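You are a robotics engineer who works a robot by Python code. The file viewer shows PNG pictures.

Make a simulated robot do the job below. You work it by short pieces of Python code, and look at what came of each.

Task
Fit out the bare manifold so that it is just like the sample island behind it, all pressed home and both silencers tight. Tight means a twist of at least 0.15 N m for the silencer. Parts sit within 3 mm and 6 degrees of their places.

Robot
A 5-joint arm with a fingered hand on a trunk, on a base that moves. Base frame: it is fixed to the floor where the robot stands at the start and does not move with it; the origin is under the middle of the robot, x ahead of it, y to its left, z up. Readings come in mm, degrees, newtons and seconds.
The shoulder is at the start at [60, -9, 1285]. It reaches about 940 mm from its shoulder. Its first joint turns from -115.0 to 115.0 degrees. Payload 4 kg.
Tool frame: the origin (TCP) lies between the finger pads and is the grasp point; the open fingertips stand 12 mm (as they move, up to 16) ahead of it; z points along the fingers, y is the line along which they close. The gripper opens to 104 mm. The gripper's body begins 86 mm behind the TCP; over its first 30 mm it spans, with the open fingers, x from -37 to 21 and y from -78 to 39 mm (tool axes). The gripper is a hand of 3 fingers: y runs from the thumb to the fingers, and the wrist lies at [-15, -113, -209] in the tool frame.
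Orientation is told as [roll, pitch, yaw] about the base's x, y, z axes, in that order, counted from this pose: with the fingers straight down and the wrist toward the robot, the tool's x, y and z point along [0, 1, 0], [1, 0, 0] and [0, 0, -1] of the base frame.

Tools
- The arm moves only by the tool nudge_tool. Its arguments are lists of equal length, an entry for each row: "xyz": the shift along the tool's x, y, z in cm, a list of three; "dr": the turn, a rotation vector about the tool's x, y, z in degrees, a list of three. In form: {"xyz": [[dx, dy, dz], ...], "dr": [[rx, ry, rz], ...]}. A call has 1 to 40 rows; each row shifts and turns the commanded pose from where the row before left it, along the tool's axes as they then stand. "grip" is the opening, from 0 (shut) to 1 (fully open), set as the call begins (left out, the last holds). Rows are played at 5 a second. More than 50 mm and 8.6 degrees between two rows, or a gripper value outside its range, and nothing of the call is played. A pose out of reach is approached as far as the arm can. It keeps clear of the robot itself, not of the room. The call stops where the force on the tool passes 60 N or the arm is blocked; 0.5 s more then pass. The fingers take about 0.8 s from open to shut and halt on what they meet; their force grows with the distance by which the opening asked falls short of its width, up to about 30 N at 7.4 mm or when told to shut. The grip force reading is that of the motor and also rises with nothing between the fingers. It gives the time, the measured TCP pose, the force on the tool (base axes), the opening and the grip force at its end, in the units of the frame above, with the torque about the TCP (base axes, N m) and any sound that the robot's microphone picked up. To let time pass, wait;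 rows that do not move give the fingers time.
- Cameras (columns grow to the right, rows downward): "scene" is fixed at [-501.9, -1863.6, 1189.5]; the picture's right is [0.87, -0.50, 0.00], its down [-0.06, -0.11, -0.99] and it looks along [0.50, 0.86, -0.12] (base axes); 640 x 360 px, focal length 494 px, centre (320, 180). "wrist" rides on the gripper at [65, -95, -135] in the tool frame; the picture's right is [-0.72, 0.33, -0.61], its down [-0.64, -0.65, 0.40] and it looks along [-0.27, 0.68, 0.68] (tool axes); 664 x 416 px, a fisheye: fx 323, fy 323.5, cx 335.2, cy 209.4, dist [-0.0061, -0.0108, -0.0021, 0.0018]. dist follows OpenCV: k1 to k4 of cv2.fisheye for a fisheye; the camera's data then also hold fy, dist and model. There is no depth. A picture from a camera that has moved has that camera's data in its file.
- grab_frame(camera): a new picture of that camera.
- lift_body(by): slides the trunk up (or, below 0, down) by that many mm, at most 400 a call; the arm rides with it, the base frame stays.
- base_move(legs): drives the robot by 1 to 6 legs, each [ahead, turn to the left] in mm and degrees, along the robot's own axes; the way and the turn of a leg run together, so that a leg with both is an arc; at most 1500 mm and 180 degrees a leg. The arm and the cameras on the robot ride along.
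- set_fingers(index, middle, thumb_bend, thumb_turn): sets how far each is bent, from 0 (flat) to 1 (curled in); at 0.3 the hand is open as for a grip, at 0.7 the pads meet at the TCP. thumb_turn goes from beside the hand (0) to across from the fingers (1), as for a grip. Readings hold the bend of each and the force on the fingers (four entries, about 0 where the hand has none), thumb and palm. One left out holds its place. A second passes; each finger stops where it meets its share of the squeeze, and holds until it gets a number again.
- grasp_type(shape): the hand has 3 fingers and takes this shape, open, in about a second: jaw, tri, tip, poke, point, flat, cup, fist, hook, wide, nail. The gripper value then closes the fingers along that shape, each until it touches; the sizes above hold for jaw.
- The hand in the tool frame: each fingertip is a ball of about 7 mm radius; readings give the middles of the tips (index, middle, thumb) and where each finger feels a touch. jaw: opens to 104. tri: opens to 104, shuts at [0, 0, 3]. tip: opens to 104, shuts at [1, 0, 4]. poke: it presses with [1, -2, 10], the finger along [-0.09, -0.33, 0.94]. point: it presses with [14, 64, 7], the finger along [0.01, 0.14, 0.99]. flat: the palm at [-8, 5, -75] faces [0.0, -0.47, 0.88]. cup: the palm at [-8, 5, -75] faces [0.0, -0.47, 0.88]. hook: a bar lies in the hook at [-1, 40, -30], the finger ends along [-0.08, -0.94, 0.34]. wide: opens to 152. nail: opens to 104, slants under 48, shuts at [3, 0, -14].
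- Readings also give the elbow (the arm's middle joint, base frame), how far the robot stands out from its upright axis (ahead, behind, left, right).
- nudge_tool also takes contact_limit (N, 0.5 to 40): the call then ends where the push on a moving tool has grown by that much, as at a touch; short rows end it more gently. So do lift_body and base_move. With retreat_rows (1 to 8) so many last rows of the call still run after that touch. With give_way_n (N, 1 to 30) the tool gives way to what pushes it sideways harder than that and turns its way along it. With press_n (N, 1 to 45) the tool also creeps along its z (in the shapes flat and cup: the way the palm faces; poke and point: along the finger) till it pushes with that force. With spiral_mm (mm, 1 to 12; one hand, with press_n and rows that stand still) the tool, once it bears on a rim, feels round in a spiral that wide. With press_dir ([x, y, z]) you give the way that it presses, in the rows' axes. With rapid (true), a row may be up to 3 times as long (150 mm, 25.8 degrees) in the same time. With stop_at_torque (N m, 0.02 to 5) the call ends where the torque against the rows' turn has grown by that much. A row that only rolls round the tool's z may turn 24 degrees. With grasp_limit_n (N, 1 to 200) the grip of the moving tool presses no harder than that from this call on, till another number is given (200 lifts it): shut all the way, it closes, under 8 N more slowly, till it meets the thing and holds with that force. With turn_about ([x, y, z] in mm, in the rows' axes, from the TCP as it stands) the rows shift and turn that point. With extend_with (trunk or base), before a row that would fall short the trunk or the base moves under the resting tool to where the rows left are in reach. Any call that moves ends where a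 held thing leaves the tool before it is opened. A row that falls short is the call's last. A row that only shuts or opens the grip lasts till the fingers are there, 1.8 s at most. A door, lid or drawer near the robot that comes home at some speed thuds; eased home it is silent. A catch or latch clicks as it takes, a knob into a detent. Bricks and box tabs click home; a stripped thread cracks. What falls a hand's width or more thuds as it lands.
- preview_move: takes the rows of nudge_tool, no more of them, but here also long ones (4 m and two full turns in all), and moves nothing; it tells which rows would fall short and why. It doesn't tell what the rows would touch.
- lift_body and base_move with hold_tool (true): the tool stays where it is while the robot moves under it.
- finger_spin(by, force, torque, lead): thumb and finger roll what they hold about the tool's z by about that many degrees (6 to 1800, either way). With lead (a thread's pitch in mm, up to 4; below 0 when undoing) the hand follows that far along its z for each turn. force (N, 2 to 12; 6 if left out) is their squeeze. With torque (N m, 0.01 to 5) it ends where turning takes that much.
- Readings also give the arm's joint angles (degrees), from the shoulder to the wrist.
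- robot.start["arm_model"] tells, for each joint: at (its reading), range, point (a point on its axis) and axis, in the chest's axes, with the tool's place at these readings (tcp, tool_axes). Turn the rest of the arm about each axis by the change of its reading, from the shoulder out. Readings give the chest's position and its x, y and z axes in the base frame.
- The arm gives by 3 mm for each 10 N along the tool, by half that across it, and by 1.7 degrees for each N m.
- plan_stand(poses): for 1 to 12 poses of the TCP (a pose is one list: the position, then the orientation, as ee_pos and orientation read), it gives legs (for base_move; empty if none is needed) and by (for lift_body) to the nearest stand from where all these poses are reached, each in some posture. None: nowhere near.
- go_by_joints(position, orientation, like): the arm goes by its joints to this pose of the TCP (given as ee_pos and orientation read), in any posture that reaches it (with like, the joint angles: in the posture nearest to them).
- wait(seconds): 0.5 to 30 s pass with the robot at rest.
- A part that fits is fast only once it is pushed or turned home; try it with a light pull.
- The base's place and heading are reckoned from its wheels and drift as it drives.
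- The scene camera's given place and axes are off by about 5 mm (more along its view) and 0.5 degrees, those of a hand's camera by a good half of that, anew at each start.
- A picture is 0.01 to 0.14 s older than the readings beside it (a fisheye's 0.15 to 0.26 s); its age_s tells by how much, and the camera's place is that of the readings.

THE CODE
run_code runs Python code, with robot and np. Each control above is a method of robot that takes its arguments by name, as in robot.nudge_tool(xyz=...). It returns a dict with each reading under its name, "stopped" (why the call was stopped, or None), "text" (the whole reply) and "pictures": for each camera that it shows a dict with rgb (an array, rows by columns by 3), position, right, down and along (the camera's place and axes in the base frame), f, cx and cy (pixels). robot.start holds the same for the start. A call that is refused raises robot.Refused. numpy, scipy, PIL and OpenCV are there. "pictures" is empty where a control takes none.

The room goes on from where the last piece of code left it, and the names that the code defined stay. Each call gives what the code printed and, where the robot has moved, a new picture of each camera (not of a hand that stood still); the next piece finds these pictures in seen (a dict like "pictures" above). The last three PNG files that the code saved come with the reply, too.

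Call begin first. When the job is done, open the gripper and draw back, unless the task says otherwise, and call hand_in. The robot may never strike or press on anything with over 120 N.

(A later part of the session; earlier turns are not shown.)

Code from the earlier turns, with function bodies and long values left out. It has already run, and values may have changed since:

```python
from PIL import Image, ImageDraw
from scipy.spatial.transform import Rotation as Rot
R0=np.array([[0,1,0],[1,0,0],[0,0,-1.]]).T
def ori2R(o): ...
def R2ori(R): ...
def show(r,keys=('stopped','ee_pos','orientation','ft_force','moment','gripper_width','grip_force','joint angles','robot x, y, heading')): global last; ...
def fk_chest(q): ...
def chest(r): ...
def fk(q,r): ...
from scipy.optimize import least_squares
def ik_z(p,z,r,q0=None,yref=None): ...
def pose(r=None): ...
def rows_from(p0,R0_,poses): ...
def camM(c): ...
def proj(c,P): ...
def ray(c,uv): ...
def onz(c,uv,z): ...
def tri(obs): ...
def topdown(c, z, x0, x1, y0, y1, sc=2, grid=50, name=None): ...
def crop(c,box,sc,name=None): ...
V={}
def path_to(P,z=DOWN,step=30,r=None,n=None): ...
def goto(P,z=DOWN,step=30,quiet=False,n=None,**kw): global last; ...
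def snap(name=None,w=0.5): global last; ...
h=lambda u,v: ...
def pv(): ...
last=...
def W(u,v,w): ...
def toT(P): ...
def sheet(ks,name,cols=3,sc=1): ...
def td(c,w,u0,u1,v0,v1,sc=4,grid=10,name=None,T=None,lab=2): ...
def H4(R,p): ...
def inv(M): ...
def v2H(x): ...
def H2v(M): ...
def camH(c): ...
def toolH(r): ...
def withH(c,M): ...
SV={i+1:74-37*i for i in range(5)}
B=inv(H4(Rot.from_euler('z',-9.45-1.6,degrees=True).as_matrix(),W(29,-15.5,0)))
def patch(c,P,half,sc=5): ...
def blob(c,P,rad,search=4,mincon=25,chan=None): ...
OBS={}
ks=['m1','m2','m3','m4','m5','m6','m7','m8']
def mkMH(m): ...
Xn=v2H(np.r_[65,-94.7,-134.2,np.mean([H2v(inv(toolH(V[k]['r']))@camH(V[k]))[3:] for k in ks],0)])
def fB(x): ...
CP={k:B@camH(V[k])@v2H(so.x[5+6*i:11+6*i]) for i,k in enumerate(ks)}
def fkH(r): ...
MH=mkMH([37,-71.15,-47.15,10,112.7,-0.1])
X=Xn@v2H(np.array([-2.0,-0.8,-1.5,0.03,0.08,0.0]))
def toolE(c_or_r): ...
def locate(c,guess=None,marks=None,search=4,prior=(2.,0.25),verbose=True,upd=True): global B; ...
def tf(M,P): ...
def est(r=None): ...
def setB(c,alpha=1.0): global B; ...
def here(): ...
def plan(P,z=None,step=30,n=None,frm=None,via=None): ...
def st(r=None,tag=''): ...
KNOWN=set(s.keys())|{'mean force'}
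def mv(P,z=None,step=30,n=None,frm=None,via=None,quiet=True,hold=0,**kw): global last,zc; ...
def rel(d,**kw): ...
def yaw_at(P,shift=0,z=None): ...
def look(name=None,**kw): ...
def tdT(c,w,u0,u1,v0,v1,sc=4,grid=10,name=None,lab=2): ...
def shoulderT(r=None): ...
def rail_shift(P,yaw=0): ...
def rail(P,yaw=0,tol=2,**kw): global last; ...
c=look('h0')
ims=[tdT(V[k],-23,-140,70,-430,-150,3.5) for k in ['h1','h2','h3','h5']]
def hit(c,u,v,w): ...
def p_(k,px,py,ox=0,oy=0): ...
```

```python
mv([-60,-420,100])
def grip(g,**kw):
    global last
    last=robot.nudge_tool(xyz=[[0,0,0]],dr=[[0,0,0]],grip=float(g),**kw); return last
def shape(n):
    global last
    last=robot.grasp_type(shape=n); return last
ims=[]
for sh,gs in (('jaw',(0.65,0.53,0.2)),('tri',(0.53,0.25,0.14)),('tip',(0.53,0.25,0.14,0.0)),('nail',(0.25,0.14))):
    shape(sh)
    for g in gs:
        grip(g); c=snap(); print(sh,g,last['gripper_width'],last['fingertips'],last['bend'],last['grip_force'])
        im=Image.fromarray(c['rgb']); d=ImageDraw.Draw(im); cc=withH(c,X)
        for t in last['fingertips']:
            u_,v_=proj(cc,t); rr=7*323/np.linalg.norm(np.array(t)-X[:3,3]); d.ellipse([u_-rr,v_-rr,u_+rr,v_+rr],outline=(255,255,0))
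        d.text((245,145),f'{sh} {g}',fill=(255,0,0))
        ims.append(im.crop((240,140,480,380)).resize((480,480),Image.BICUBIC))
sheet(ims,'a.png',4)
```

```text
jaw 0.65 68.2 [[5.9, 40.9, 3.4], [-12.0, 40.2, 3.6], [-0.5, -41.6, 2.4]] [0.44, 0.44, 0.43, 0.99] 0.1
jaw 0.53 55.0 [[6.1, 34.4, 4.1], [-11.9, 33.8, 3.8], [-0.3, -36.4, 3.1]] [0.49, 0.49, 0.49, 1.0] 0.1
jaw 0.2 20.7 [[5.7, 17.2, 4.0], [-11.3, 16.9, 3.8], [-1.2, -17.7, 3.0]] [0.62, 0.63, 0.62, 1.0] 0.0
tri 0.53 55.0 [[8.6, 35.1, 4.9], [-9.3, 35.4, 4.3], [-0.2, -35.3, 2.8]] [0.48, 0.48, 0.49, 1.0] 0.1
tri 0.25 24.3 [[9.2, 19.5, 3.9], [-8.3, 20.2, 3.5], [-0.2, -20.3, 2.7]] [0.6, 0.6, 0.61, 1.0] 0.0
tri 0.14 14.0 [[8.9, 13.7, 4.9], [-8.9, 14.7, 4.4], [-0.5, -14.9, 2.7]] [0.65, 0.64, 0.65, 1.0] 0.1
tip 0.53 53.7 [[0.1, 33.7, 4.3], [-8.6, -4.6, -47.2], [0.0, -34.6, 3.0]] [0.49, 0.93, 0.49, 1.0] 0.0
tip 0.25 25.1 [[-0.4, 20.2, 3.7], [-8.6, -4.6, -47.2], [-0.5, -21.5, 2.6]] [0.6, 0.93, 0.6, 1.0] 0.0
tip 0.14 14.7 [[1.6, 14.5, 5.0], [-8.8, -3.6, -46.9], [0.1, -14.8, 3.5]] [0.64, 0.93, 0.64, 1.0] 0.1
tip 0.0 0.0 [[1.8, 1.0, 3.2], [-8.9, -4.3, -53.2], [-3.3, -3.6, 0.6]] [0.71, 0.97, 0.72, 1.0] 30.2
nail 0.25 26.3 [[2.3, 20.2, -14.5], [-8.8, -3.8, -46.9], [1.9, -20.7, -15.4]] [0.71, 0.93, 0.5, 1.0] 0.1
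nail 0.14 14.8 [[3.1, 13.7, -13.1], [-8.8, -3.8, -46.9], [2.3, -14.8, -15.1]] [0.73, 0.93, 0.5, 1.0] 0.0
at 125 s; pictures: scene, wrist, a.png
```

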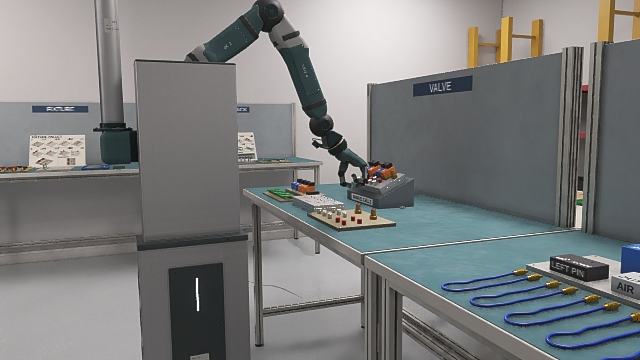

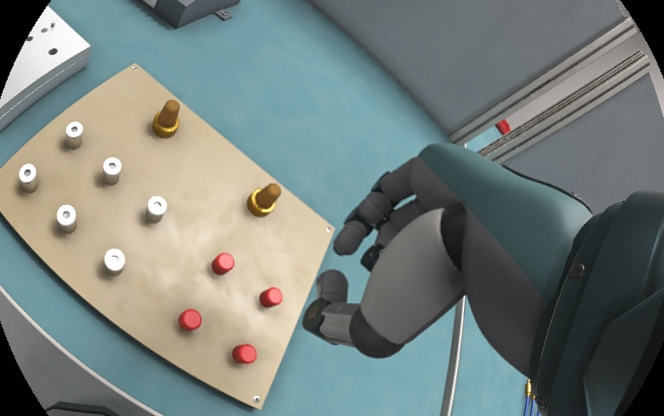

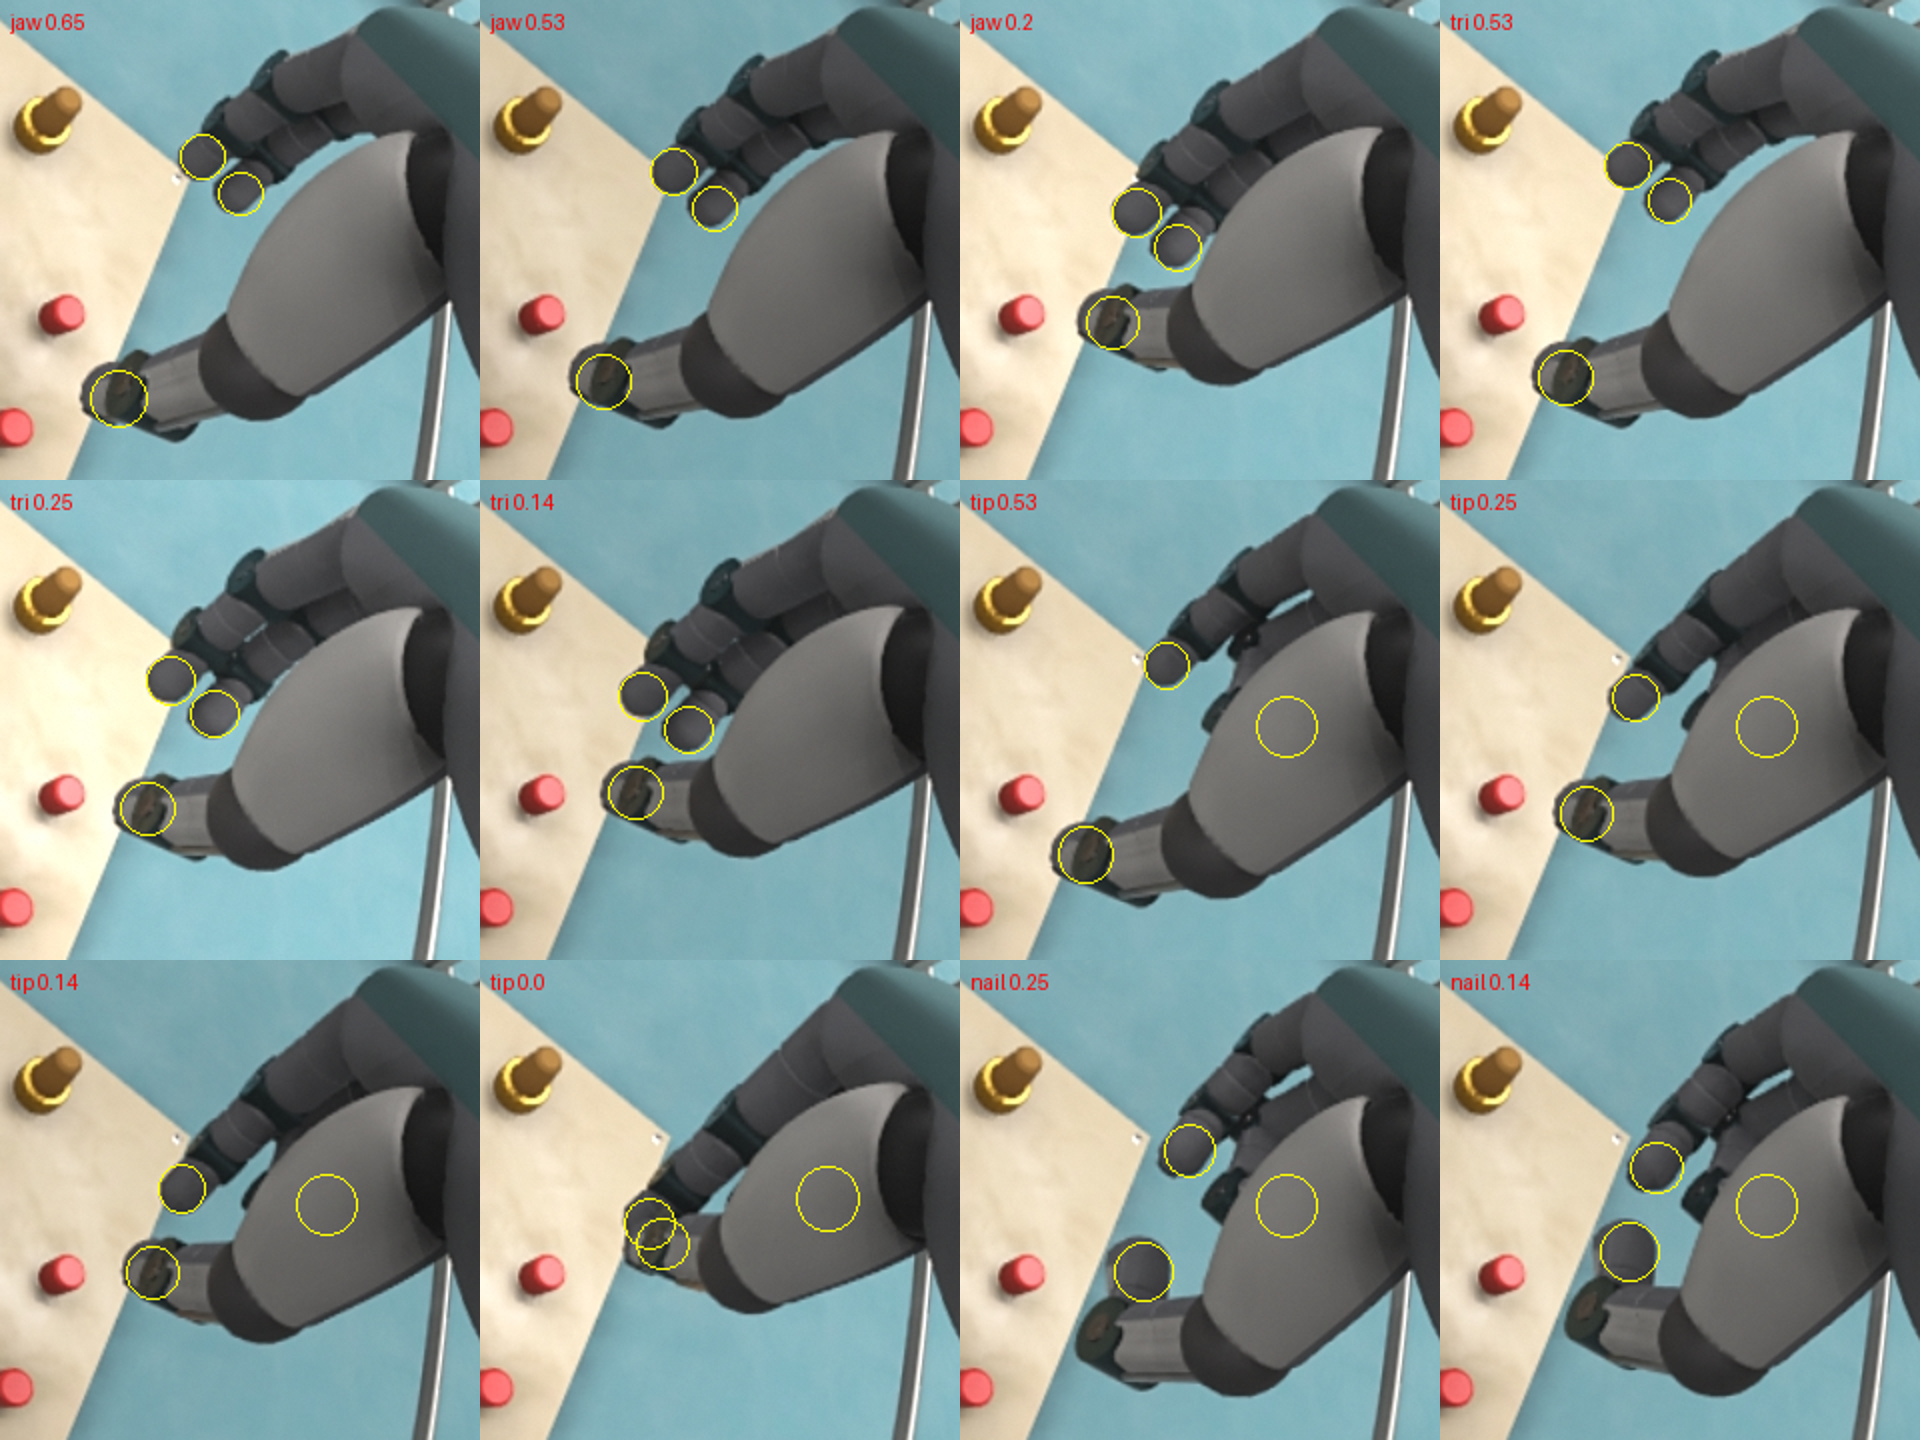

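```python
shape('tri'); grip(0.64)
mv([-40,-420,110]); print(rail([-40,-110,50])); 
mv([-35,-110,40]); c=look(); locate(c,search=12); setB(c); c=look(); locate(c); print(last['fingertips'])
mv([-35,-110,16],frm=c['T'][:3,3]); c=look(); locate(c); setB(c,.5)
rel([0,0,-10],step=1,contact_limit=2.0); st(); print(last['text'])
c=look(); locate(c); st(); print(tf(c['T'],last['fingertips']).round(2))
rel([0,0,20]); st()
crop(c,(0,0,664,416),2,'a.png')
```

```text
289.2047152196498
loc n 20 rms 0.13 pos [ -31.66 -112.87   41.08] ori [ 0.21  0.04 -0.81] corr [ 4.37 -2.12 -0.51 -0.09  0.04 -0.03]
loc n 20 rms 0.13 pos [ -31.8  -112.92   41.28] ori [ 0.22  0.03 -0.81] corr [-0.28 -0.54  0.16 -0.08  0.03  0.  ]
[[7.9, 40.1, 4.1], [-9.2, 40.3, 4.0], [1.2, -41.5, 3.0]]
loc n 18 rms 0.13 pos [ -32.85 -109.77   15.99] ori [ 0.27 -0.42 -0.41] corr [-0.06 -0.41  0.97 -0.13 -0.12  0.1 ]
 pos [ -33.7 -108.6   15.8] ori [ 0.3 -0.1 -0.5] F [-0.  -0.4  1.6] w 47.1 gf 12.2 stop stopped in row 2: the force on the tool changed by as much as was asked; the commanded pose now lies on the row's line, as far along as the tool got {'touch': [[12.2, 34.1, 12.3], None, None], "joints allow a turn about the tool's z of": [0.0, 0.0], 'stopped in row 2': "the force on the tool changed by as much as was asked; the commanded pose now lies on the row's line, as far along as the tool got"}
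 pos [ -33.8 -108.6   15.8] ori [ 0.3 -0.1 -0.5] F [-0.  -0.4  1.6] w 47.1 gf 12.2 stop stopped in row 2: the force on the tool changed by as much as was asked; the commanded pose now lies on the row's line, as far along as the tool got {'touch': [[12.2, 34.1, 12.3], None, None], "joints allow a turn about the tool's z of": [0.0, 0.0], 'stopped in row 2': "the force on the tool changed by as much as was asked; the commanded pose now lies on the row's line, as far along as the tool got"}
clock: 133.6
ee_pos: [454.7, -273.0, 901.0]
orientation: [0.3, -0.1, -11.2]
ft_force: [-0.1, -0.4, 1.6]
moment: [-0.01, -0.06, -0.01]
gripper_width: 47.1
grip_force: 12.2
shape: tri
bend: [0.5, 0.51, 0.56, 1.0]
finger forces: [1.2, 0.1, 0.0, 0.0, 0.1, 0.0]
fingertips: [[8.1, 32.1, 4.2], [-9.5, 32.3, 2.6], [0.2, -24.5, 2.3]]
touch: [[12.2, 34.1, 12.3], -, -]
joint angles: [92.4, 57.6, 0.0, 104.0, 0.0, -18.7, 0.5]
elbow: [192.6, -240.6, 1436.3]
joints allow a turn about the tool's z of: [0.0, 0.0]
trunk travel left (down, up): [-798.0, 192.0]
robot x, y, heading: [-115.3, -240.1, 81.8]
stands out: [286.0, 286.0, 326.0, 635.0]
chest position: [-114.1, -241.3, 1285.0]
chest axes: [[0.1461, 0.9893, 0.0], [-0.9893, 0.1461, -0.0001], [-0.0001, 0.0, 1.0]]
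stopped in row 2: the force on the tool changed by as much as was asked; the commanded pose now lies on the row's line, as far along as the tool got
loc n 18 rms 0.13 pos [ -33.51 -109.33   16.61] ori [ 0.32 -0.26 -0.49] corr [ 0.34 -0.45  1.    0.02 -0.06 -0.03]
 pos [ -33.8 -108.7   15.7] ori [ 0.3 -0.2 -0.5] F [-0.  -0.1  1.2] w 63.5 gf 0.1 stop None {'touch': [None, [-13.0, 38.3, 11.6], None]}
[[   9.88 -100.88   12.96]
 [   5.93 -118.84   13.14]
 [ -74.01 -110.17   13.82]]
 pos [ -34.4 -109.    36.6] ori [ 0.3 -0.2 -0.5] F [0.3 0.8 0.1] w 65.9 gf 0.0 stop None {"joints allow a turn about the tool's z of": [0.0, 0.0]}
at 135 s; pictures: scene, wrist, a.png
```

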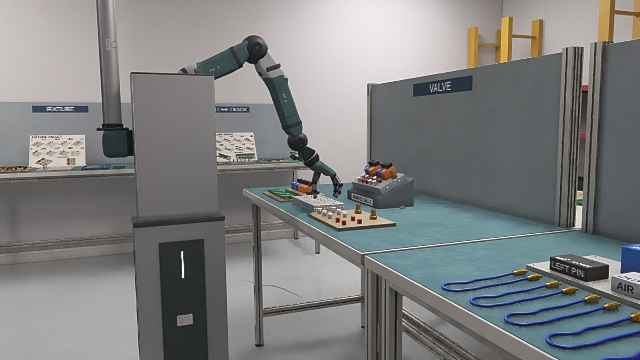

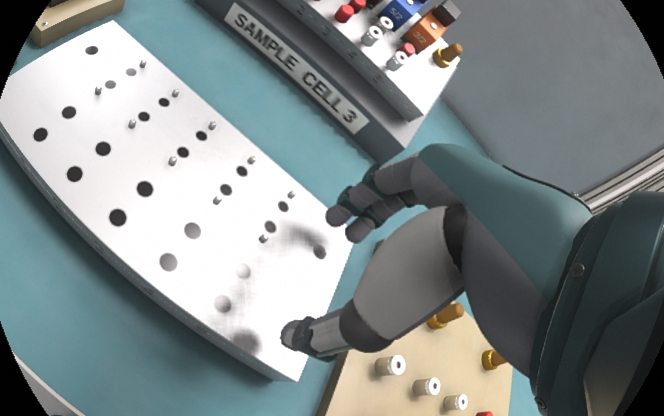

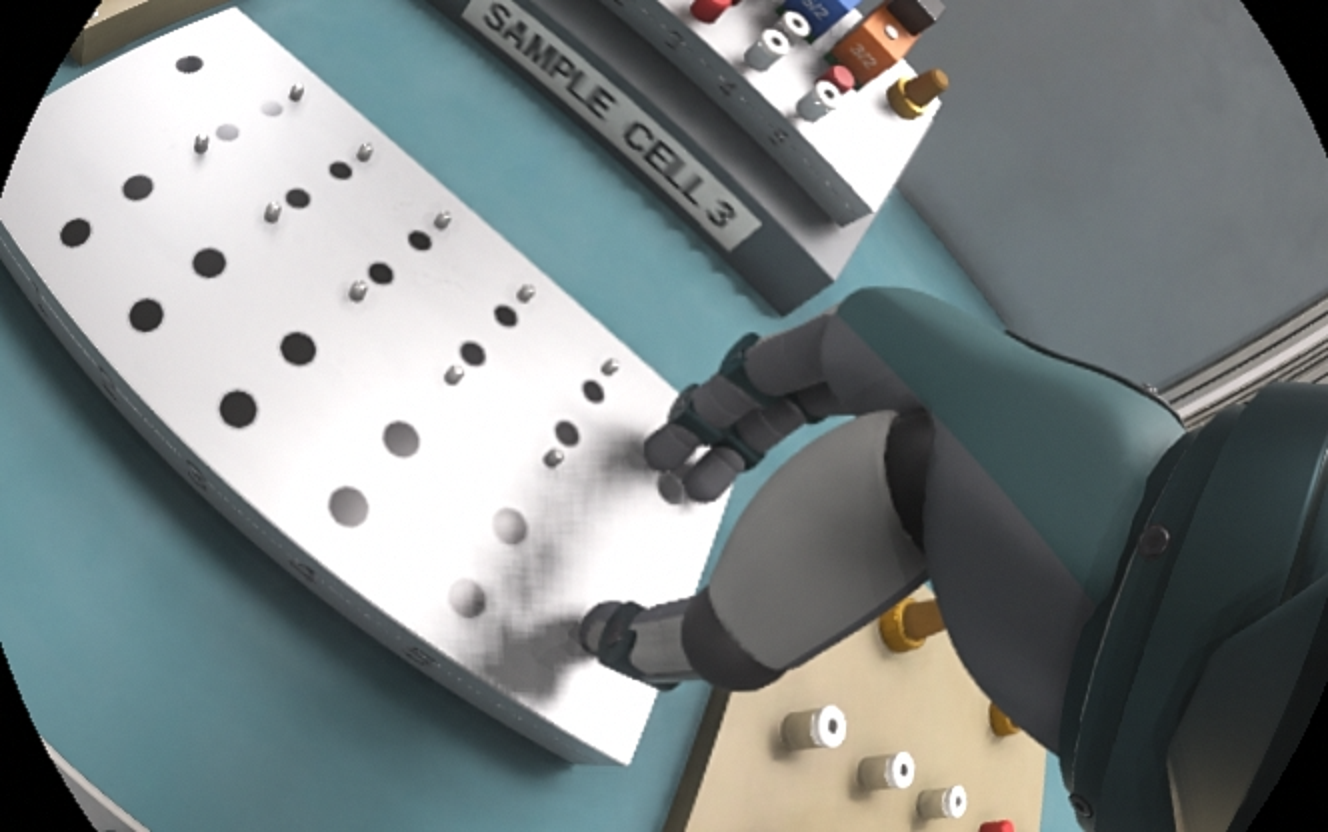

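```python
grip(1)
cal=[]
def zdir(pitch,roll): # pitch>0: fingers point back(+x); roll>0: fingers point left(+y)
    return np.array([np.sin(np.radians(pitch))*np.cos(np.radians(roll)),np.sin(np.radians(roll)),-np.cos(np.radians(pitch))*np.cos(np.radians(roll))])
for i,(P,pi,ro) in enumerate([([-30,-90,70],0,0),([-60,-90,90],20,0),([-70,-60,90],-25,0),([-60,-60,80],-20,20),([-40,-90,80],0,25),([-30,-60,90],0,-20),([-70,-60,90],-20,-20),([-70,-60,110],-35,0),([-60,-100,70],0,0)]):
    mv(P,z=zdir(pi,ro)); c=look(f'k{i}'); T=locate(c,search=7,prior=(5,1))
    if T is not None and len(c['obs'])>=8: cal.append(c)
sheet([f'k{i}' for i in range(9)],'a.png',3,0.8)
```

```text
loc n 19 rms 0.13 pos [-32.28 -91.57  72.77] ori [ 0.24 -0.29  1.32] corr [-0.84 -0.55 -0.24 -0.06 -0.09 -0.02]
loc n 22 rms 0.14 pos [-59.59 -90.89  88.99] ori [ -0.79 -19.99   2.46] corr [-2.18 -1.06 -0.82 -0.17 -0.1  -0.14]
loc n 17 rms 0.1 pos [-67.57 -60.25  91.74] ori [ 0.97 24.92  1.59] corr [ 2.63 -1.88  0.73  0.06  0.02  0.12]
loc n 19 rms 0.11 pos [-57.58 -61.33  81.08] ori [  8.36  26.64 -29.27] corr [ 2.46 -1.94  1.66 -0.03 -0.17 -0.04]
loc n 19 rms 0.09 pos [-39.36 -92.03  81.92] ori [ 20.36  15.12 -35.96] corr [ 0.64 -2.14  1.31  0.08 -0.16 -0.05]
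loc n 18 rms 0.13 pos [-31.72 -60.78  89.67] ori [-16.51  11.22  34.08] corr [-0.46 -1.05 -0.25 -0.07 -0.26  0.08]
loc n 15 rms 0.13 pos [-68.05 -60.61  91.42] ori [-6.12 26.98 33.38] corr [ 2.33 -1.6   1.2  -0.06  0.06 -0.05]
loc n 18 rms 0.09 pos [-64.54 -60.98 111.83] ori [ 0.28 34.48  0.08] corr [ 2.77 -1.84  1.02  0.06 -0.22 -0.1 ]
loc n 22 rms 0.26 pos [ -61.87 -102.8    70.12] ori [ 0.06 -0.33  0.43] corr [-1.49 -0.7   0.31 -0.04 -0.13  0.09]
at 157 s; pictures: scene, wrist, a.png
```

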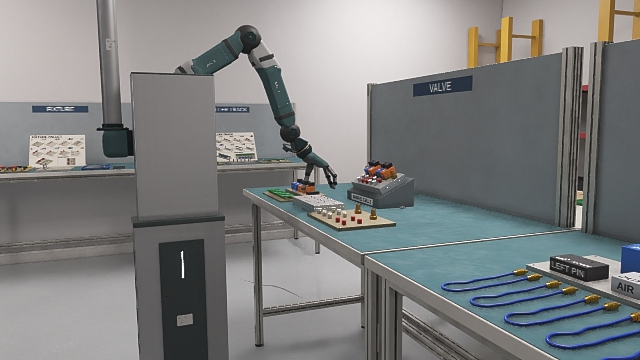

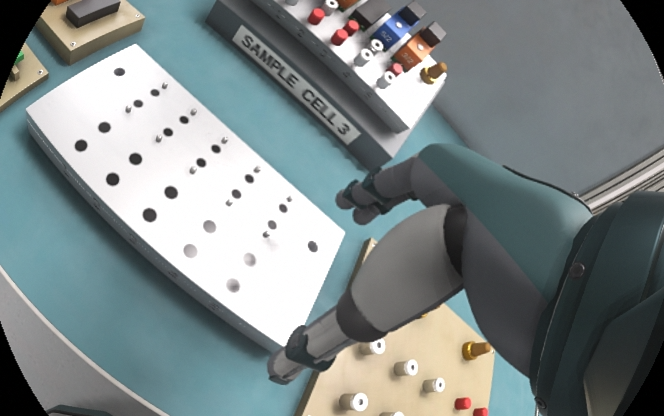

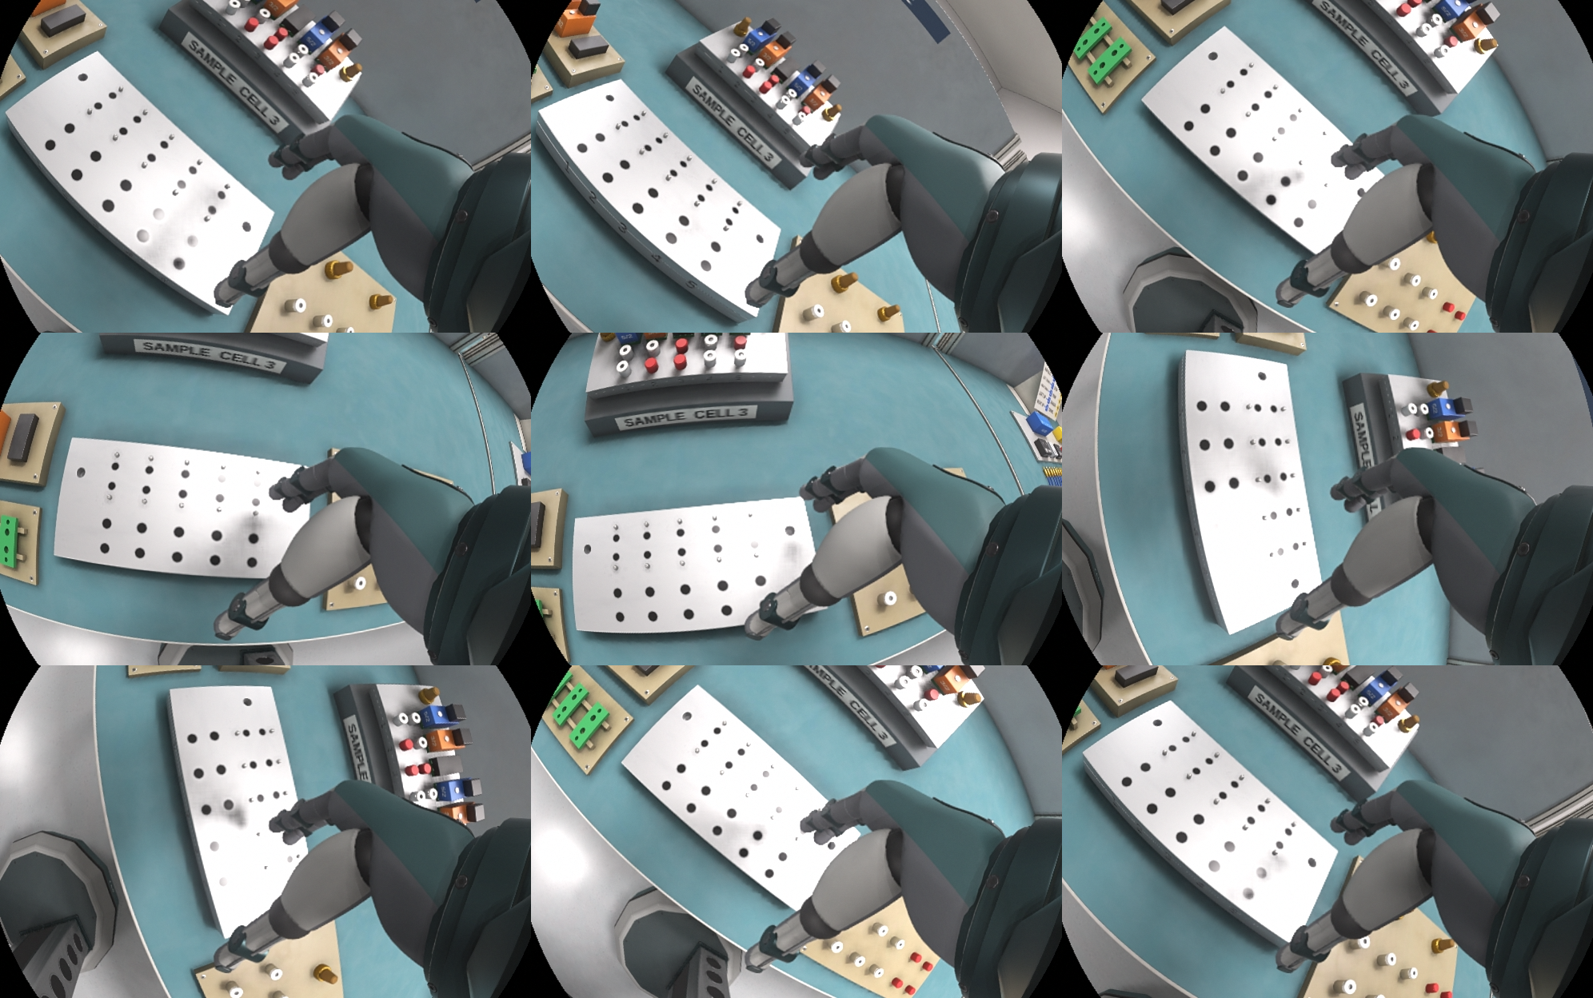

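```python
Xg=v2H(np.r_[65,-94.7,-134.2,H2v(Xn)[3:]])
def tool_avg(c):
    a=toolH(c['r']); b=camH(c)@inv(Xg); M=a.copy(); M[:3,3]=(a[:3,3]+b[:3,3])/2
    M[:3,:3]=Rot.from_matrix([a[:3,:3],b[:3,:3]]).mean().as_matrix(); return M
print(np.mean([H2v(inv(toolH(c['r']))@camH(c)) for c in V.values() if 'r' in c and 'ee_pos' in c['r']],0).round(2))
for k in ks: V[k]['obs']=OBS[k]
B0=inv(H4(Rot.from_euler('z',-9.45-1.6,degrees=True).as_matrix(),W(29,-15.5,0)))
sets=[(cal,B.copy()),([V[k] for k in ks],B0)]
CPs=[[c['T']@X for c in cal],[CP[k] for k in ks]]
for nm,g in (('avg',tool_avg),('ee',lambda c:toolH(c['r'])),('fk',lambda c:fkH(c['r']))):
    def f(x):
        out=[]
        for j,((cs,Bj),cps) in enumerate(zip(sets,CPs)):
            for c,cp in zip(cs,cps):
                cp=cp.copy(); cp[:3,3]*=1+x[18]/100
                out.append(H2v(inv(v2H(x[6+6*j:12+6*j])@Bj@g(c))@cp@inv(v2H(x[:6])@X))*np.array([1,1,1,4,4,4]))
        return np.concatenate(out+[x[9:11]*10,x[15:17]*10,[x[18]/0.3]])
    s2=least_squares(f,np.zeros(19)); cov=np.linalg.inv(s2.jac.T@s2.jac)*np.mean(s2.fun**2)
    print(nm,'X',H2v(v2H(s2.x[:6])@X).round(2),'d',s2.x[:6].round(2),'sd',np.sqrt(np.diag(cov))[:6].round(2),'scale',s2.x[18].round(2),'rms',np.sqrt(np.mean(s2.fun**2)).round(2))
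    if nm=='avg': Xnew=v2H(s2.x[:6])@X
print(H2v(X).round(2))
```

```text
[  64.73  -94.96 -134.2   -38.86   47.94  134.37]
avg X [  68.35  -99.19 -139.87  -39.     48.16  134.28] d [ 1.   -3.04 -5.76 -0.11 -0.03 -0.04] sd [0.28 0.32 0.4  0.03 0.03 0.07] scale -0.12 rms 0.37
ee X [  68.21  -99.52 -139.78  -38.98   48.16  134.23] d [ 0.93 -3.31 -5.68 -0.11 -0.03 -0.09] sd [0.36 0.4  0.51 0.04 0.04 0.08] scale -0.08 rms 0.46
fk X [  67.93  -99.37 -139.1   -38.97   48.08  134.21] d [ 0.63 -3.26 -4.94 -0.05 -0.06 -0.12] sd [0.28 0.31 0.39 0.03 0.03 0.07] scale -0.1 rms 0.36
[  67.35  -95.86 -134.31  -38.95   48.03  134.36]
at 157 s; pictures: none, as the robot has not moved
```

```python
Xold=X.copy(); X=Xnew.copy(); X[:3,3]=[68.2,-99.2,-139.6]
KNOWN|={"joints allow a turn about the tool's z of"}
def st(r=None,tag=''):
    r=r or last; M=B@est(r)
    ex={k:v for k,v in r.items() if k not in KNOWN and not k.startswith('stopped')}
    print(tag,'pos',M[:3,3].round(1),'ori',R2ori(M[:3,:3]).round(1),'F',(B[:3,:3]@np.array(r.get('mean force',r['ft_force']))).round(1),'w',r['gripper_width'],'gf',r['grip_force'],'ff',r['finger forces'],('STOP '+r['stopped'][:90]) if r['stopped'] else '',ex or '')
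grip(.64); c=look(); locate(c,search=8); setB(c)
mv([-35,-110,30]); c=look(); locate(c); setB(c,.5)
rel([0,0,-6],step=1,contact_limit=2.0); st(); print(last['fingertips'])
rel([0,0,-16],step=1,contact_limit=2.0); st(); print(last['fingertips'])
c=look(); locate(c); st(); print(tf(c['T'],last['fingertips']).round(2))
rel([0,0,25]); st()
```

```text
loc n 21 rms 0.2 pos [ -58.72 -103.8    64.63] ori [ 0.09 -0.16  0.4 ] corr [ 1.76 -1.68 -5.18 -0.01  0.04  0.05]
loc n 19 rms 0.12 pos [ -33.98 -109.31   29.69] ori [ 0.1  -0.11 -0.1 ] corr [ 1.04 -0.06  0.07  0.    0.09  0.  ]
 pos [ -35.6 -110.    23.5] ori [ 0.  -0.2 -0.1] F [-0.2 -0.  -0.8] w 67.2 gf 0.1 ff [0.0, 0.1, 0.0, 0.0, 0.0, 0.0]  
[[7.9, 39.7, 4.0], [-9.3, 41.7, 4.0], [-0.3, -41.6, 3.0]]
 pos [ -34.4 -110.4   11.3] ori [ 0.1 -0.3  0.1] F [ 0.3 -0.7  0.4] w 67.3 gf 0.0 ff [0.0, 0.6, 0.0, 0.0, 0.0, 0.0] STOP stopped in row 16: the force on the tool changed by as much as was asked; the commanded po {'touch': [None, [-12.1, 39.8, 12.4], None]}
 pos [ -34.4 -110.4   11.3] ori [ 0.1 -0.3  0.1] F [ 0.3 -0.7  0.4] w 67.3 gf 0.0 ff [0.0, 0.6, 0.0, 0.0, 0.0, 0.0] STOP stopped in row 16: the force on the tool changed by as much as was asked; the commanded po {'touch': [None, [-12.1, 39.8, 12.4], None]}
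[[7.9, 39.7, 4.0], [-9.3, 41.7, 4.0], [-0.3, -41.6, 3.0]]
loc n 18 rms 0.14 pos [ -33.72 -109.75   11.29] ori [ 0.1  -0.21 -0.12] corr [ 0.41  0.71 -0.82 -0.   -0.01 -0.22]
 pos [ -34.3 -110.4   11.5] ori [ 0.1 -0.2  0.1] F [-0.1 -0.1  0.4] w 67.3 gf 0.0 ff [0.0, 0.7, 0.1, 0.0, 0.1, 0.0]  {'touch': [None, [-11.9, 40.4, 10.9], None]}
[[   6.01 -101.93    7.45]
 [   6.88 -118.63    7.42]
 [ -75.31 -109.95    8.13]]
 pos [ -35.  -110.    36.8] ori [ 0.1 -0.2  0.1] F [-0.2 -0.1  0.2] w 67.1 gf 0.1 ff [0.1, 0.0, 0.0, 0.1, 0.0, 0.1]
at 167 s; pictures: scene, wrist
```

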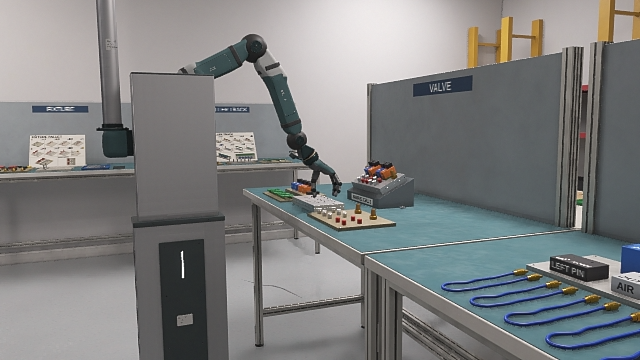

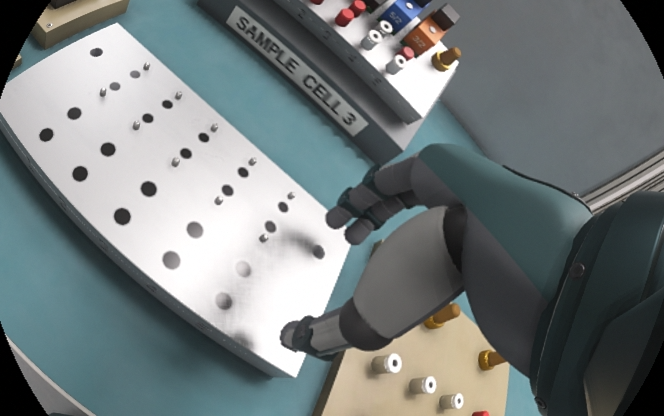

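```python
GV=[214.6,269.75,325.05,380.2,442.8]; GU=-84.55; GZ=-7.9
GM={}
for i,v in enumerate(GV):
    for nm,du,rad in (('p',-21.5,2.8),('a',-10,4),('b',10,4),('q',21.5,2.8)): GM[f'g{i}{nm}']=(GU+du,v,GZ,rad)
def gmarks(idx): return {k:v for k,v in GM.items() if int(k[1]) in idx and k[2] in 'abp'}
def rail2(P,yaw=0,tol=3):
    for _ in range(3):
        if abs(rail(P,yaw,tol))<=tol: break
mv([-84,-110,100]); rail2([GU,GV[0],0]); grip(0.67)
mv([GU,GV[0],45]); c=look('p0'); locate(c,marks={**gmarks(range(5)),**MH},search=9); setB(c)
print(rail_shift([GU,GV[0],0]), last['fingertips'])
tdT(c,GZ,-125,-35,170,480,4.5,name='a.png')
```

```text
loc n 31 rms 0.12 pos [-82.98 208.23  44.72] ori [-0.15 -0.23 -0.33] corr [ 1.25 -4.86  0.21 -0.15  0.07 -0.33]
3.353231162014779 [[8.2, 42.4, 4.1], [-9.4, 42.3, 3.9], [-0.1, -42.7, 3.5]]
at 173 s; pictures: scene, wrist, a.png
```

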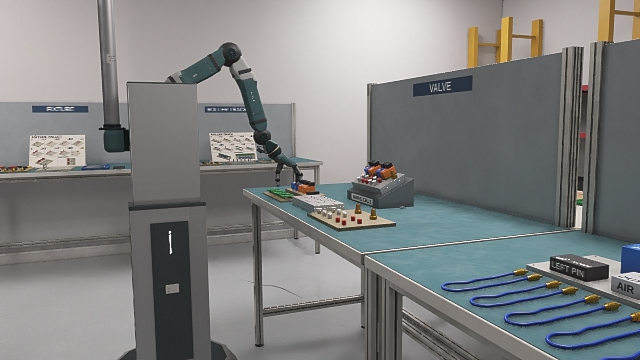

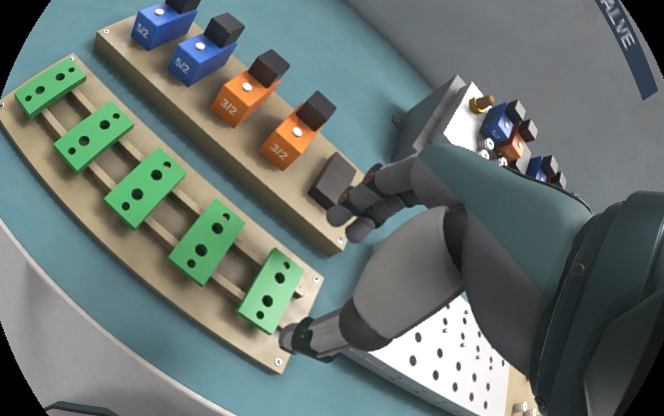

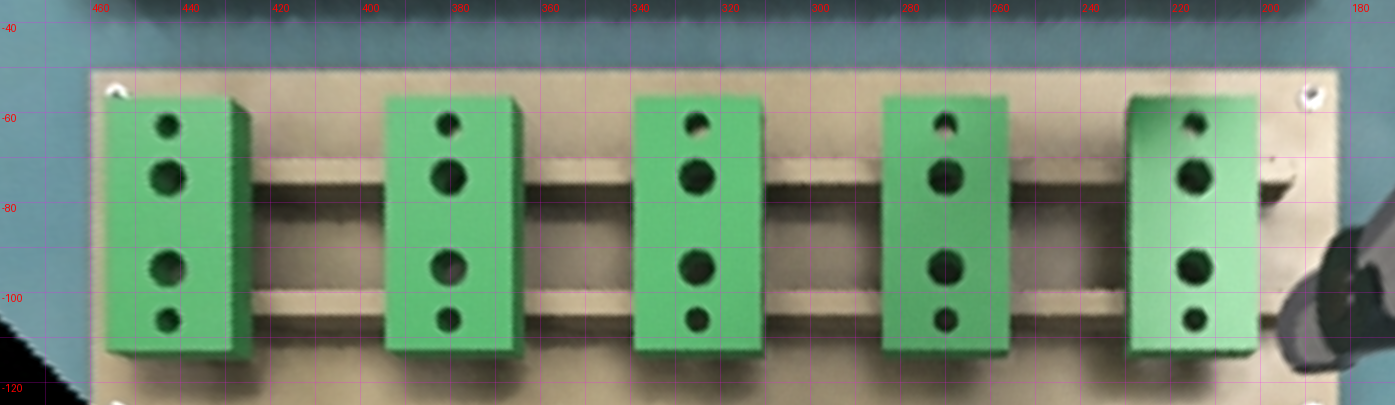

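```python
def see(marks=None,name=None,search=4,alpha=.7,verbose=False,**kw):
    c=look(name); T=locate(c,marks=marks,search=search,verbose=verbose,**kw)
    if T is not None: setB(c,alpha)
    else: c['obs']={}
    return c
def servo(P,marks=None,tol=0.5,ztol=0.8,it=4,pt=(0,0,0),verbose=True,gain=1.0):
    P=np.array(P,float)
    for i in range(it+1):
        c=see(marks); p=tf(c['T'],pt); e=P-p
        if verbose: print('  servo n',len(c['obs']),'err',e.round(2),'ori',R2ori(c['T'][:3,:3]).round(2))
        if (np.abs(e[:2]).max()<tol and abs(e[2])<ztol) or i==it: break
        rel(e*gain,step=8)
    return c
gm=gmarks(range(5))
mv([GU,GV[0],14],frm=c['T'][:3,3])
c=servo([GU,GV[0]+0.3,14],gm,tol=.8,ztol=2)
rel([0,0,-4.5-c['T'][2,3]],step=4,contact_limit=4); st()
c=servo([GU,GV[0]+0.3,-4.5],gm,tol=.8,ztol=.5)
crop(c,(200,160,420,380),5,'a.png')
```

```text
servo n 15 err [ 0.84 -0.81 -0.4 ] ori [-0.07  0.12  0.47]
  servo n 15 err [-0.77 -0.3   0.67] ori [-0.07  0.14  0.47]
 pos [-83.3 215.1  -5.8] ori [ 0.  -0.2  0.5] F [ 0.3 -0.9 -0.6] w 70.6 gf 0.0 ff [0.1, 0.1, 0.0, 0.1, 0.0, 0.1]  
  servo n 15 err [-1.37  0.06  0.69] ori [-0.1   0.14  0.43]
  servo n 15 err [ 0.45  0.23 -0.36] ori [-0.09  0.11  0.43]
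at 179 s; pictures: scene, wrist, a.png
```

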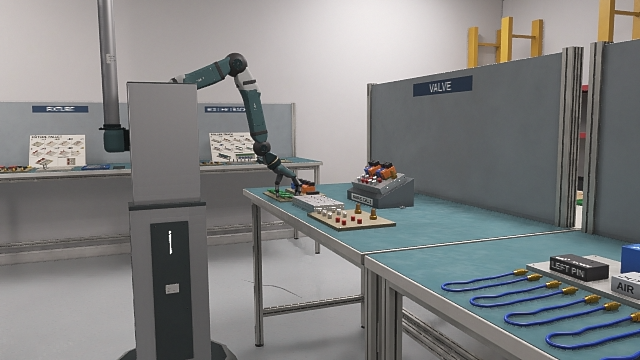

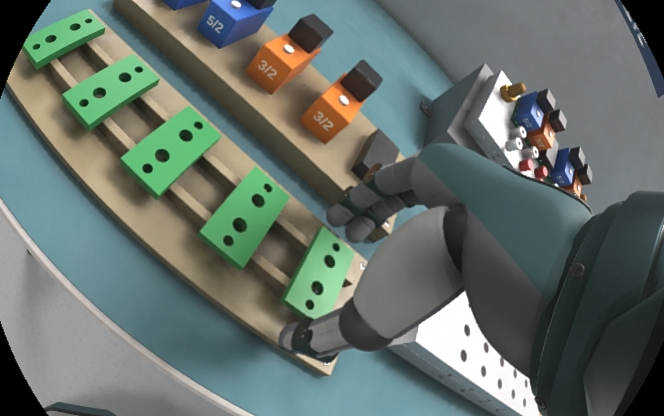

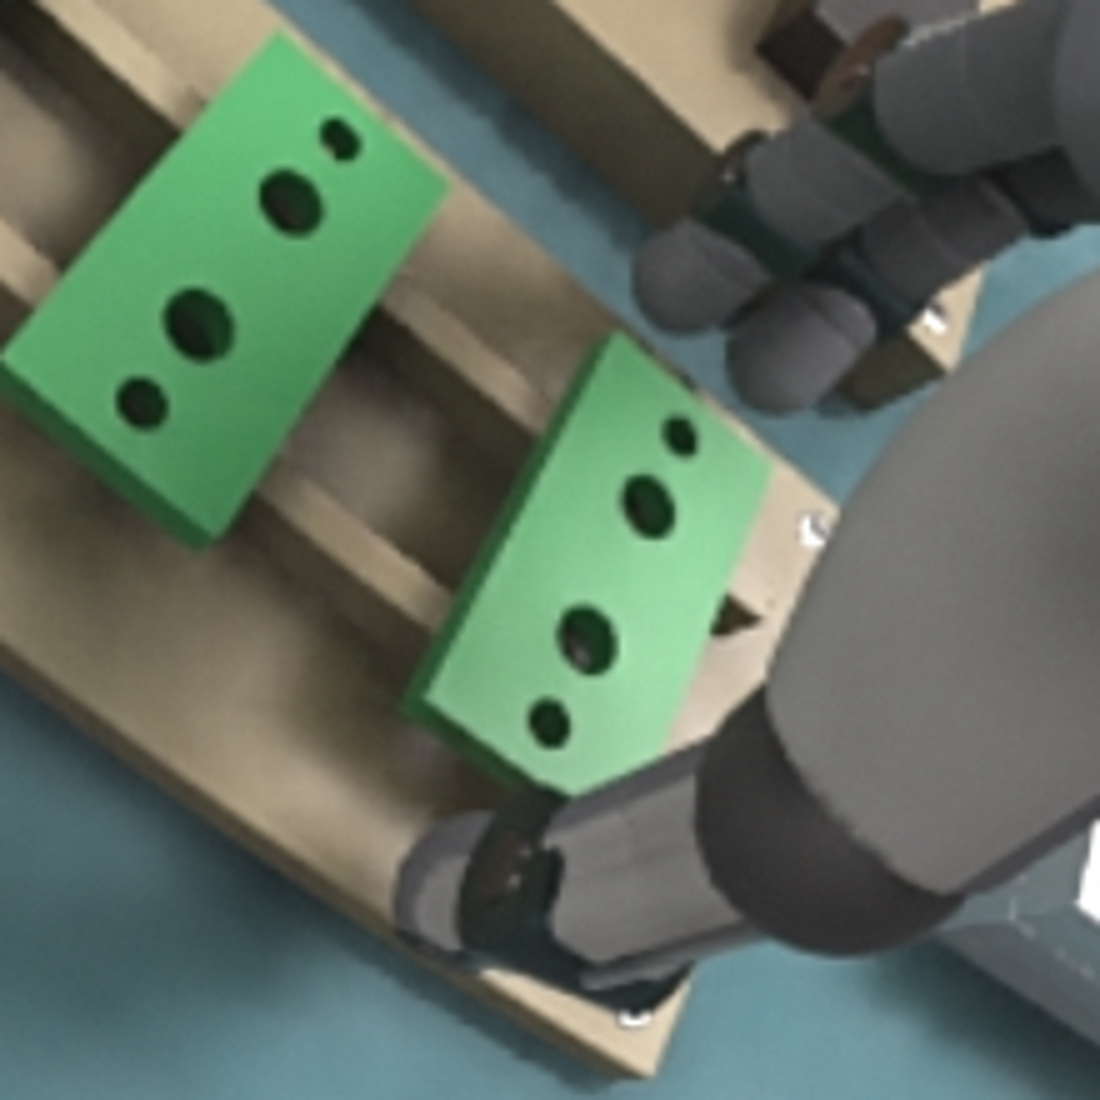

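```python
Tpick=c['T'].copy()
grip(0.42,grasp_limit_n=7); st(); print(last['fingertips'])
c1=look(); st(); print(last['fingertips'])
rel([0,0,16],step=4); st(); print(last['fingertips'])
c2=see(gmarks([1,2,3,4]),verbose=True)
sheet([crop(c1,(250,190,400,350),5),crop(c2,(250,190,400,350),5)],'a.png',2)
```

```text
pos [-84.8 214.8  -4.2] ori [-0.  -0.3  0.4] F [ 0.   0.2 -0.2] w 51.0 gf 6.5 ff [3.0, 3.1, 0.1, 0.0, 6.0, 0.0]  {'touch': [[9.5, 27.0, 3.5], [-8.7, 27.1, 3.0], [0.1, -29.8, 2.6]]}
[[9.5, 32.2, 4.2], [-9.2, 32.2, 3.4], [-0.9, -35.1, 3.5]]
 pos [-84.8 214.8  -4.3] ori [-0.  -0.3  0.4] F [-0.  -0.1  0.2] w 50.8 gf 7.2 ff [3.5, 3.6, 0.1, 0.0, 7.2, 0.1]  {'touch': [[9.0, 26.8, 3.3], [-9.0, 26.2, 4.3], [0.2, -28.7, 2.3]]}
[[9.5, 32.2, 4.2], [-9.2, 32.2, 3.4], [-0.9, -35.1, 3.5]]
 pos [-85.5 214.4  12.1] ori [-0.  -0.3  0.4] F [0.1 0.4 0.2] w 50.8 gf 6.8 ff [3.6, 3.6, 0.0, 0.0, 7.1, 0.0]  {'touch': [[8.4, 27.2, 3.9], [-9.0, 25.9, 3.6], [-0.2, -28.8, 2.3]]}
[[9.5, 32.2, 4.2], [-9.2, 32.2, 3.4], [-0.9, -35.1, 3.5]]
loc n 12 rms 0.13 pos [-84.64 214.7   12.3 ] ori [-0.13  0.06  0.41] corr [ 1.54  0.74  0.12 -0.13  0.36 -0.02]
at 182 s; pictures: scene, wrist, a.png
```

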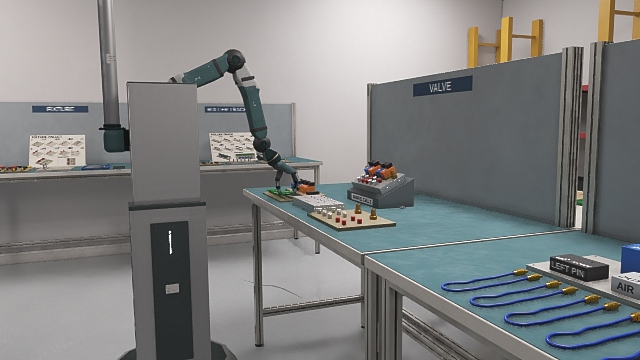

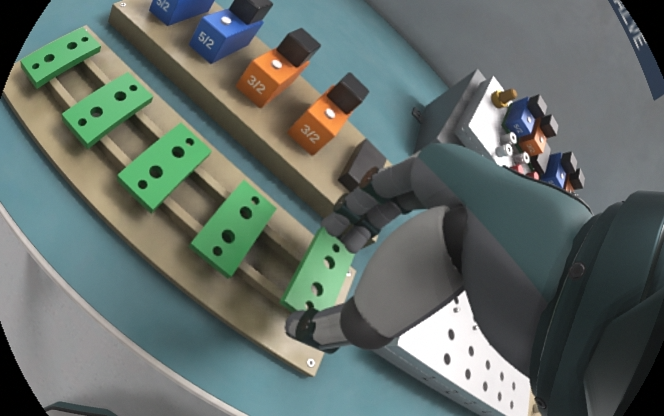

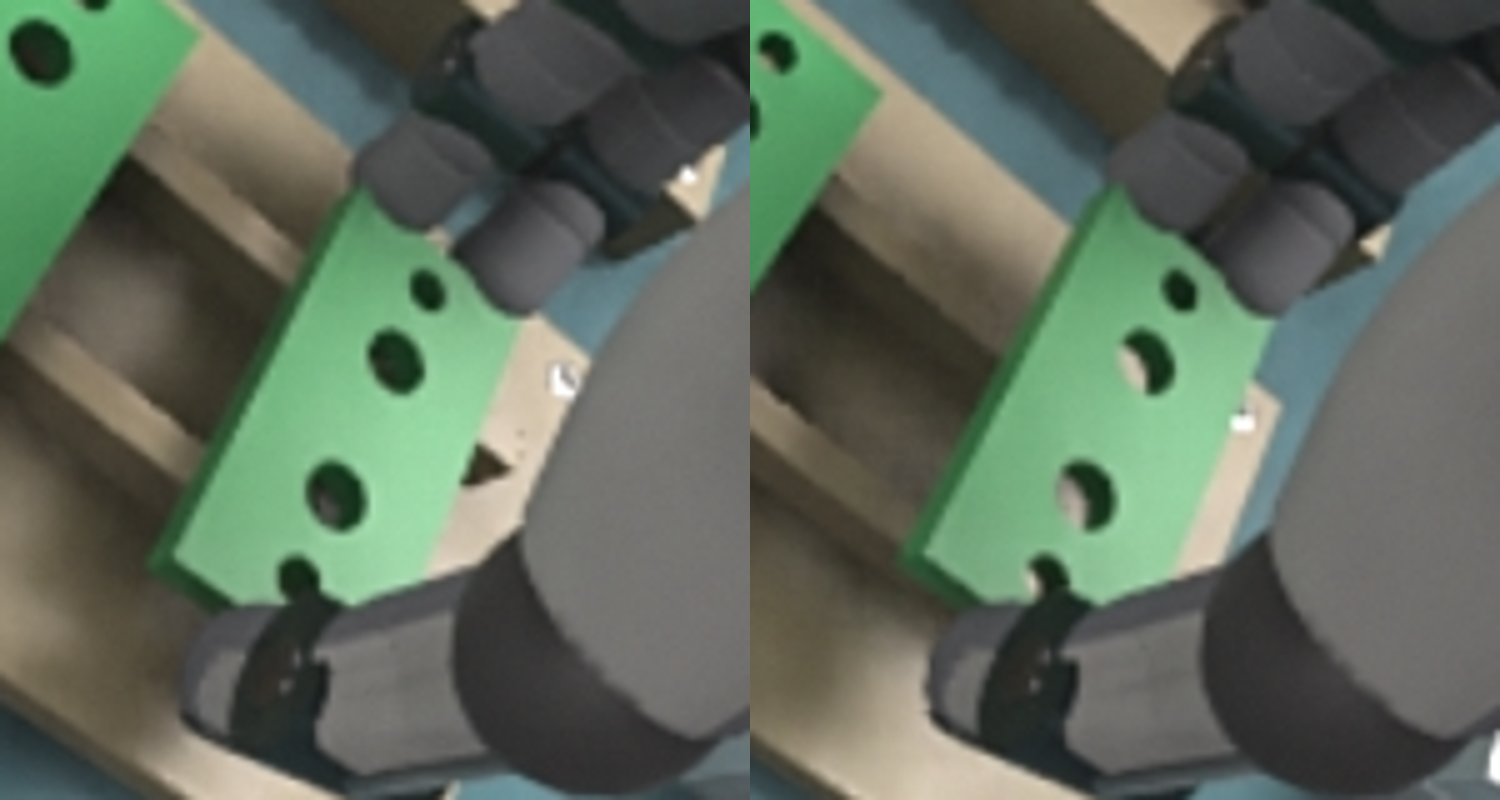

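```python
F0=H4(R0,[0,0,0])  # tool axes in the upright hand frame
def incam(c): return withH(c,F0@X)
def green(c):
    d=dict(c); a=c['rgb'].astype(np.float32); g=a[...,1]-0.5*(a[...,0]+a[...,2])
    d['rgb']=np.repeat(np.clip(g*2.5+40,0,255).astype(np.uint8)[...,None],3,2); return d
def gasket_in_hand(c,w,verbose=True):
    cc=green(incam(c)); pts=[]
    for du,rad in ((-21.5,2.8),(-10,4),(10,4),(21.5,2.8)):
        b=blob(cc,(du-1,0,w),rad,3.5)
        if b: pts.append((du,b[1][0],b[1][1]))
    pts=np.array(pts); A=np.c_[np.ones(len(pts)),pts[:,0]]
    (u0,su),(v0,sv)=np.linalg.lstsq(A,pts[:,1],rcond=None)[0],np.linalg.lstsq(A,pts[:,2],rcond=None)[0]
    if verbose: print('in hand',pts.round(2).tolist(),'centre',round(u0,2),round(v0,2),'yaw',round(np.degrees(np.arctan2(sv,su)),2),'scale',round(np.hypot(su,sv),3))
    return np.array([u0,v0,w]),np.degrees(np.arctan2(sv,su))
wg=GZ-Tpick[2,3]; print(wg)
gasket_in_hand(c,wg); gasket_in_hand(c1,wg); ph,yh=gasket_in_hand(c2,wg)
rel([0,0,45]); 
rail2([0,SV[5],20],-yh)
mv([0,SV[5],45]); c=see(MH,search=10,alpha=1,verbose=True); ph,yh=gasket_in_hand(c,wg); print(rail_shift([0,SV[5],20],-yh))
tdT(c,0,-80,45,-135,135,5,name='a.png')
```

```text
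-3.757143182494639
in hand [[-21.5, -21.33, -0.03], [-10.0, -9.92, 0.08], [10.0, 10.33, -0.01], [21.5, 22.2, -0.28]] centre 0.32 -0.06 yaw -0.31 scale 1.012
in hand [[-10.0, -10.64, -0.13], [10.0, 9.58, -0.03], [21.5, 21.48, -0.27]] centre -0.49 -0.12 yaw -0.19 scale 1.019
in hand [[-10.0, -10.55, 0.11], [10.0, 9.43, -0.12], [21.5, 21.76, -0.53]] centre -0.45 -0.04 yaw -1.09 scale 1.023
loc n 16 rms 0.16 pos [ -1.14 -71.76  45.29] ori [-0.03  0.11  1.14] corr [-1.25  0.71  0.13  0.17  0.11 -0.18]
in hand [[-10.0, -10.68, 0.33], [10.0, 9.48, -0.09], [21.5, 21.78, -0.48]] centre -0.51 0.1 yaw -1.41 scale 1.028
-6.574653069941284
at 186 s; pictures: scene, wrist, a.png
```

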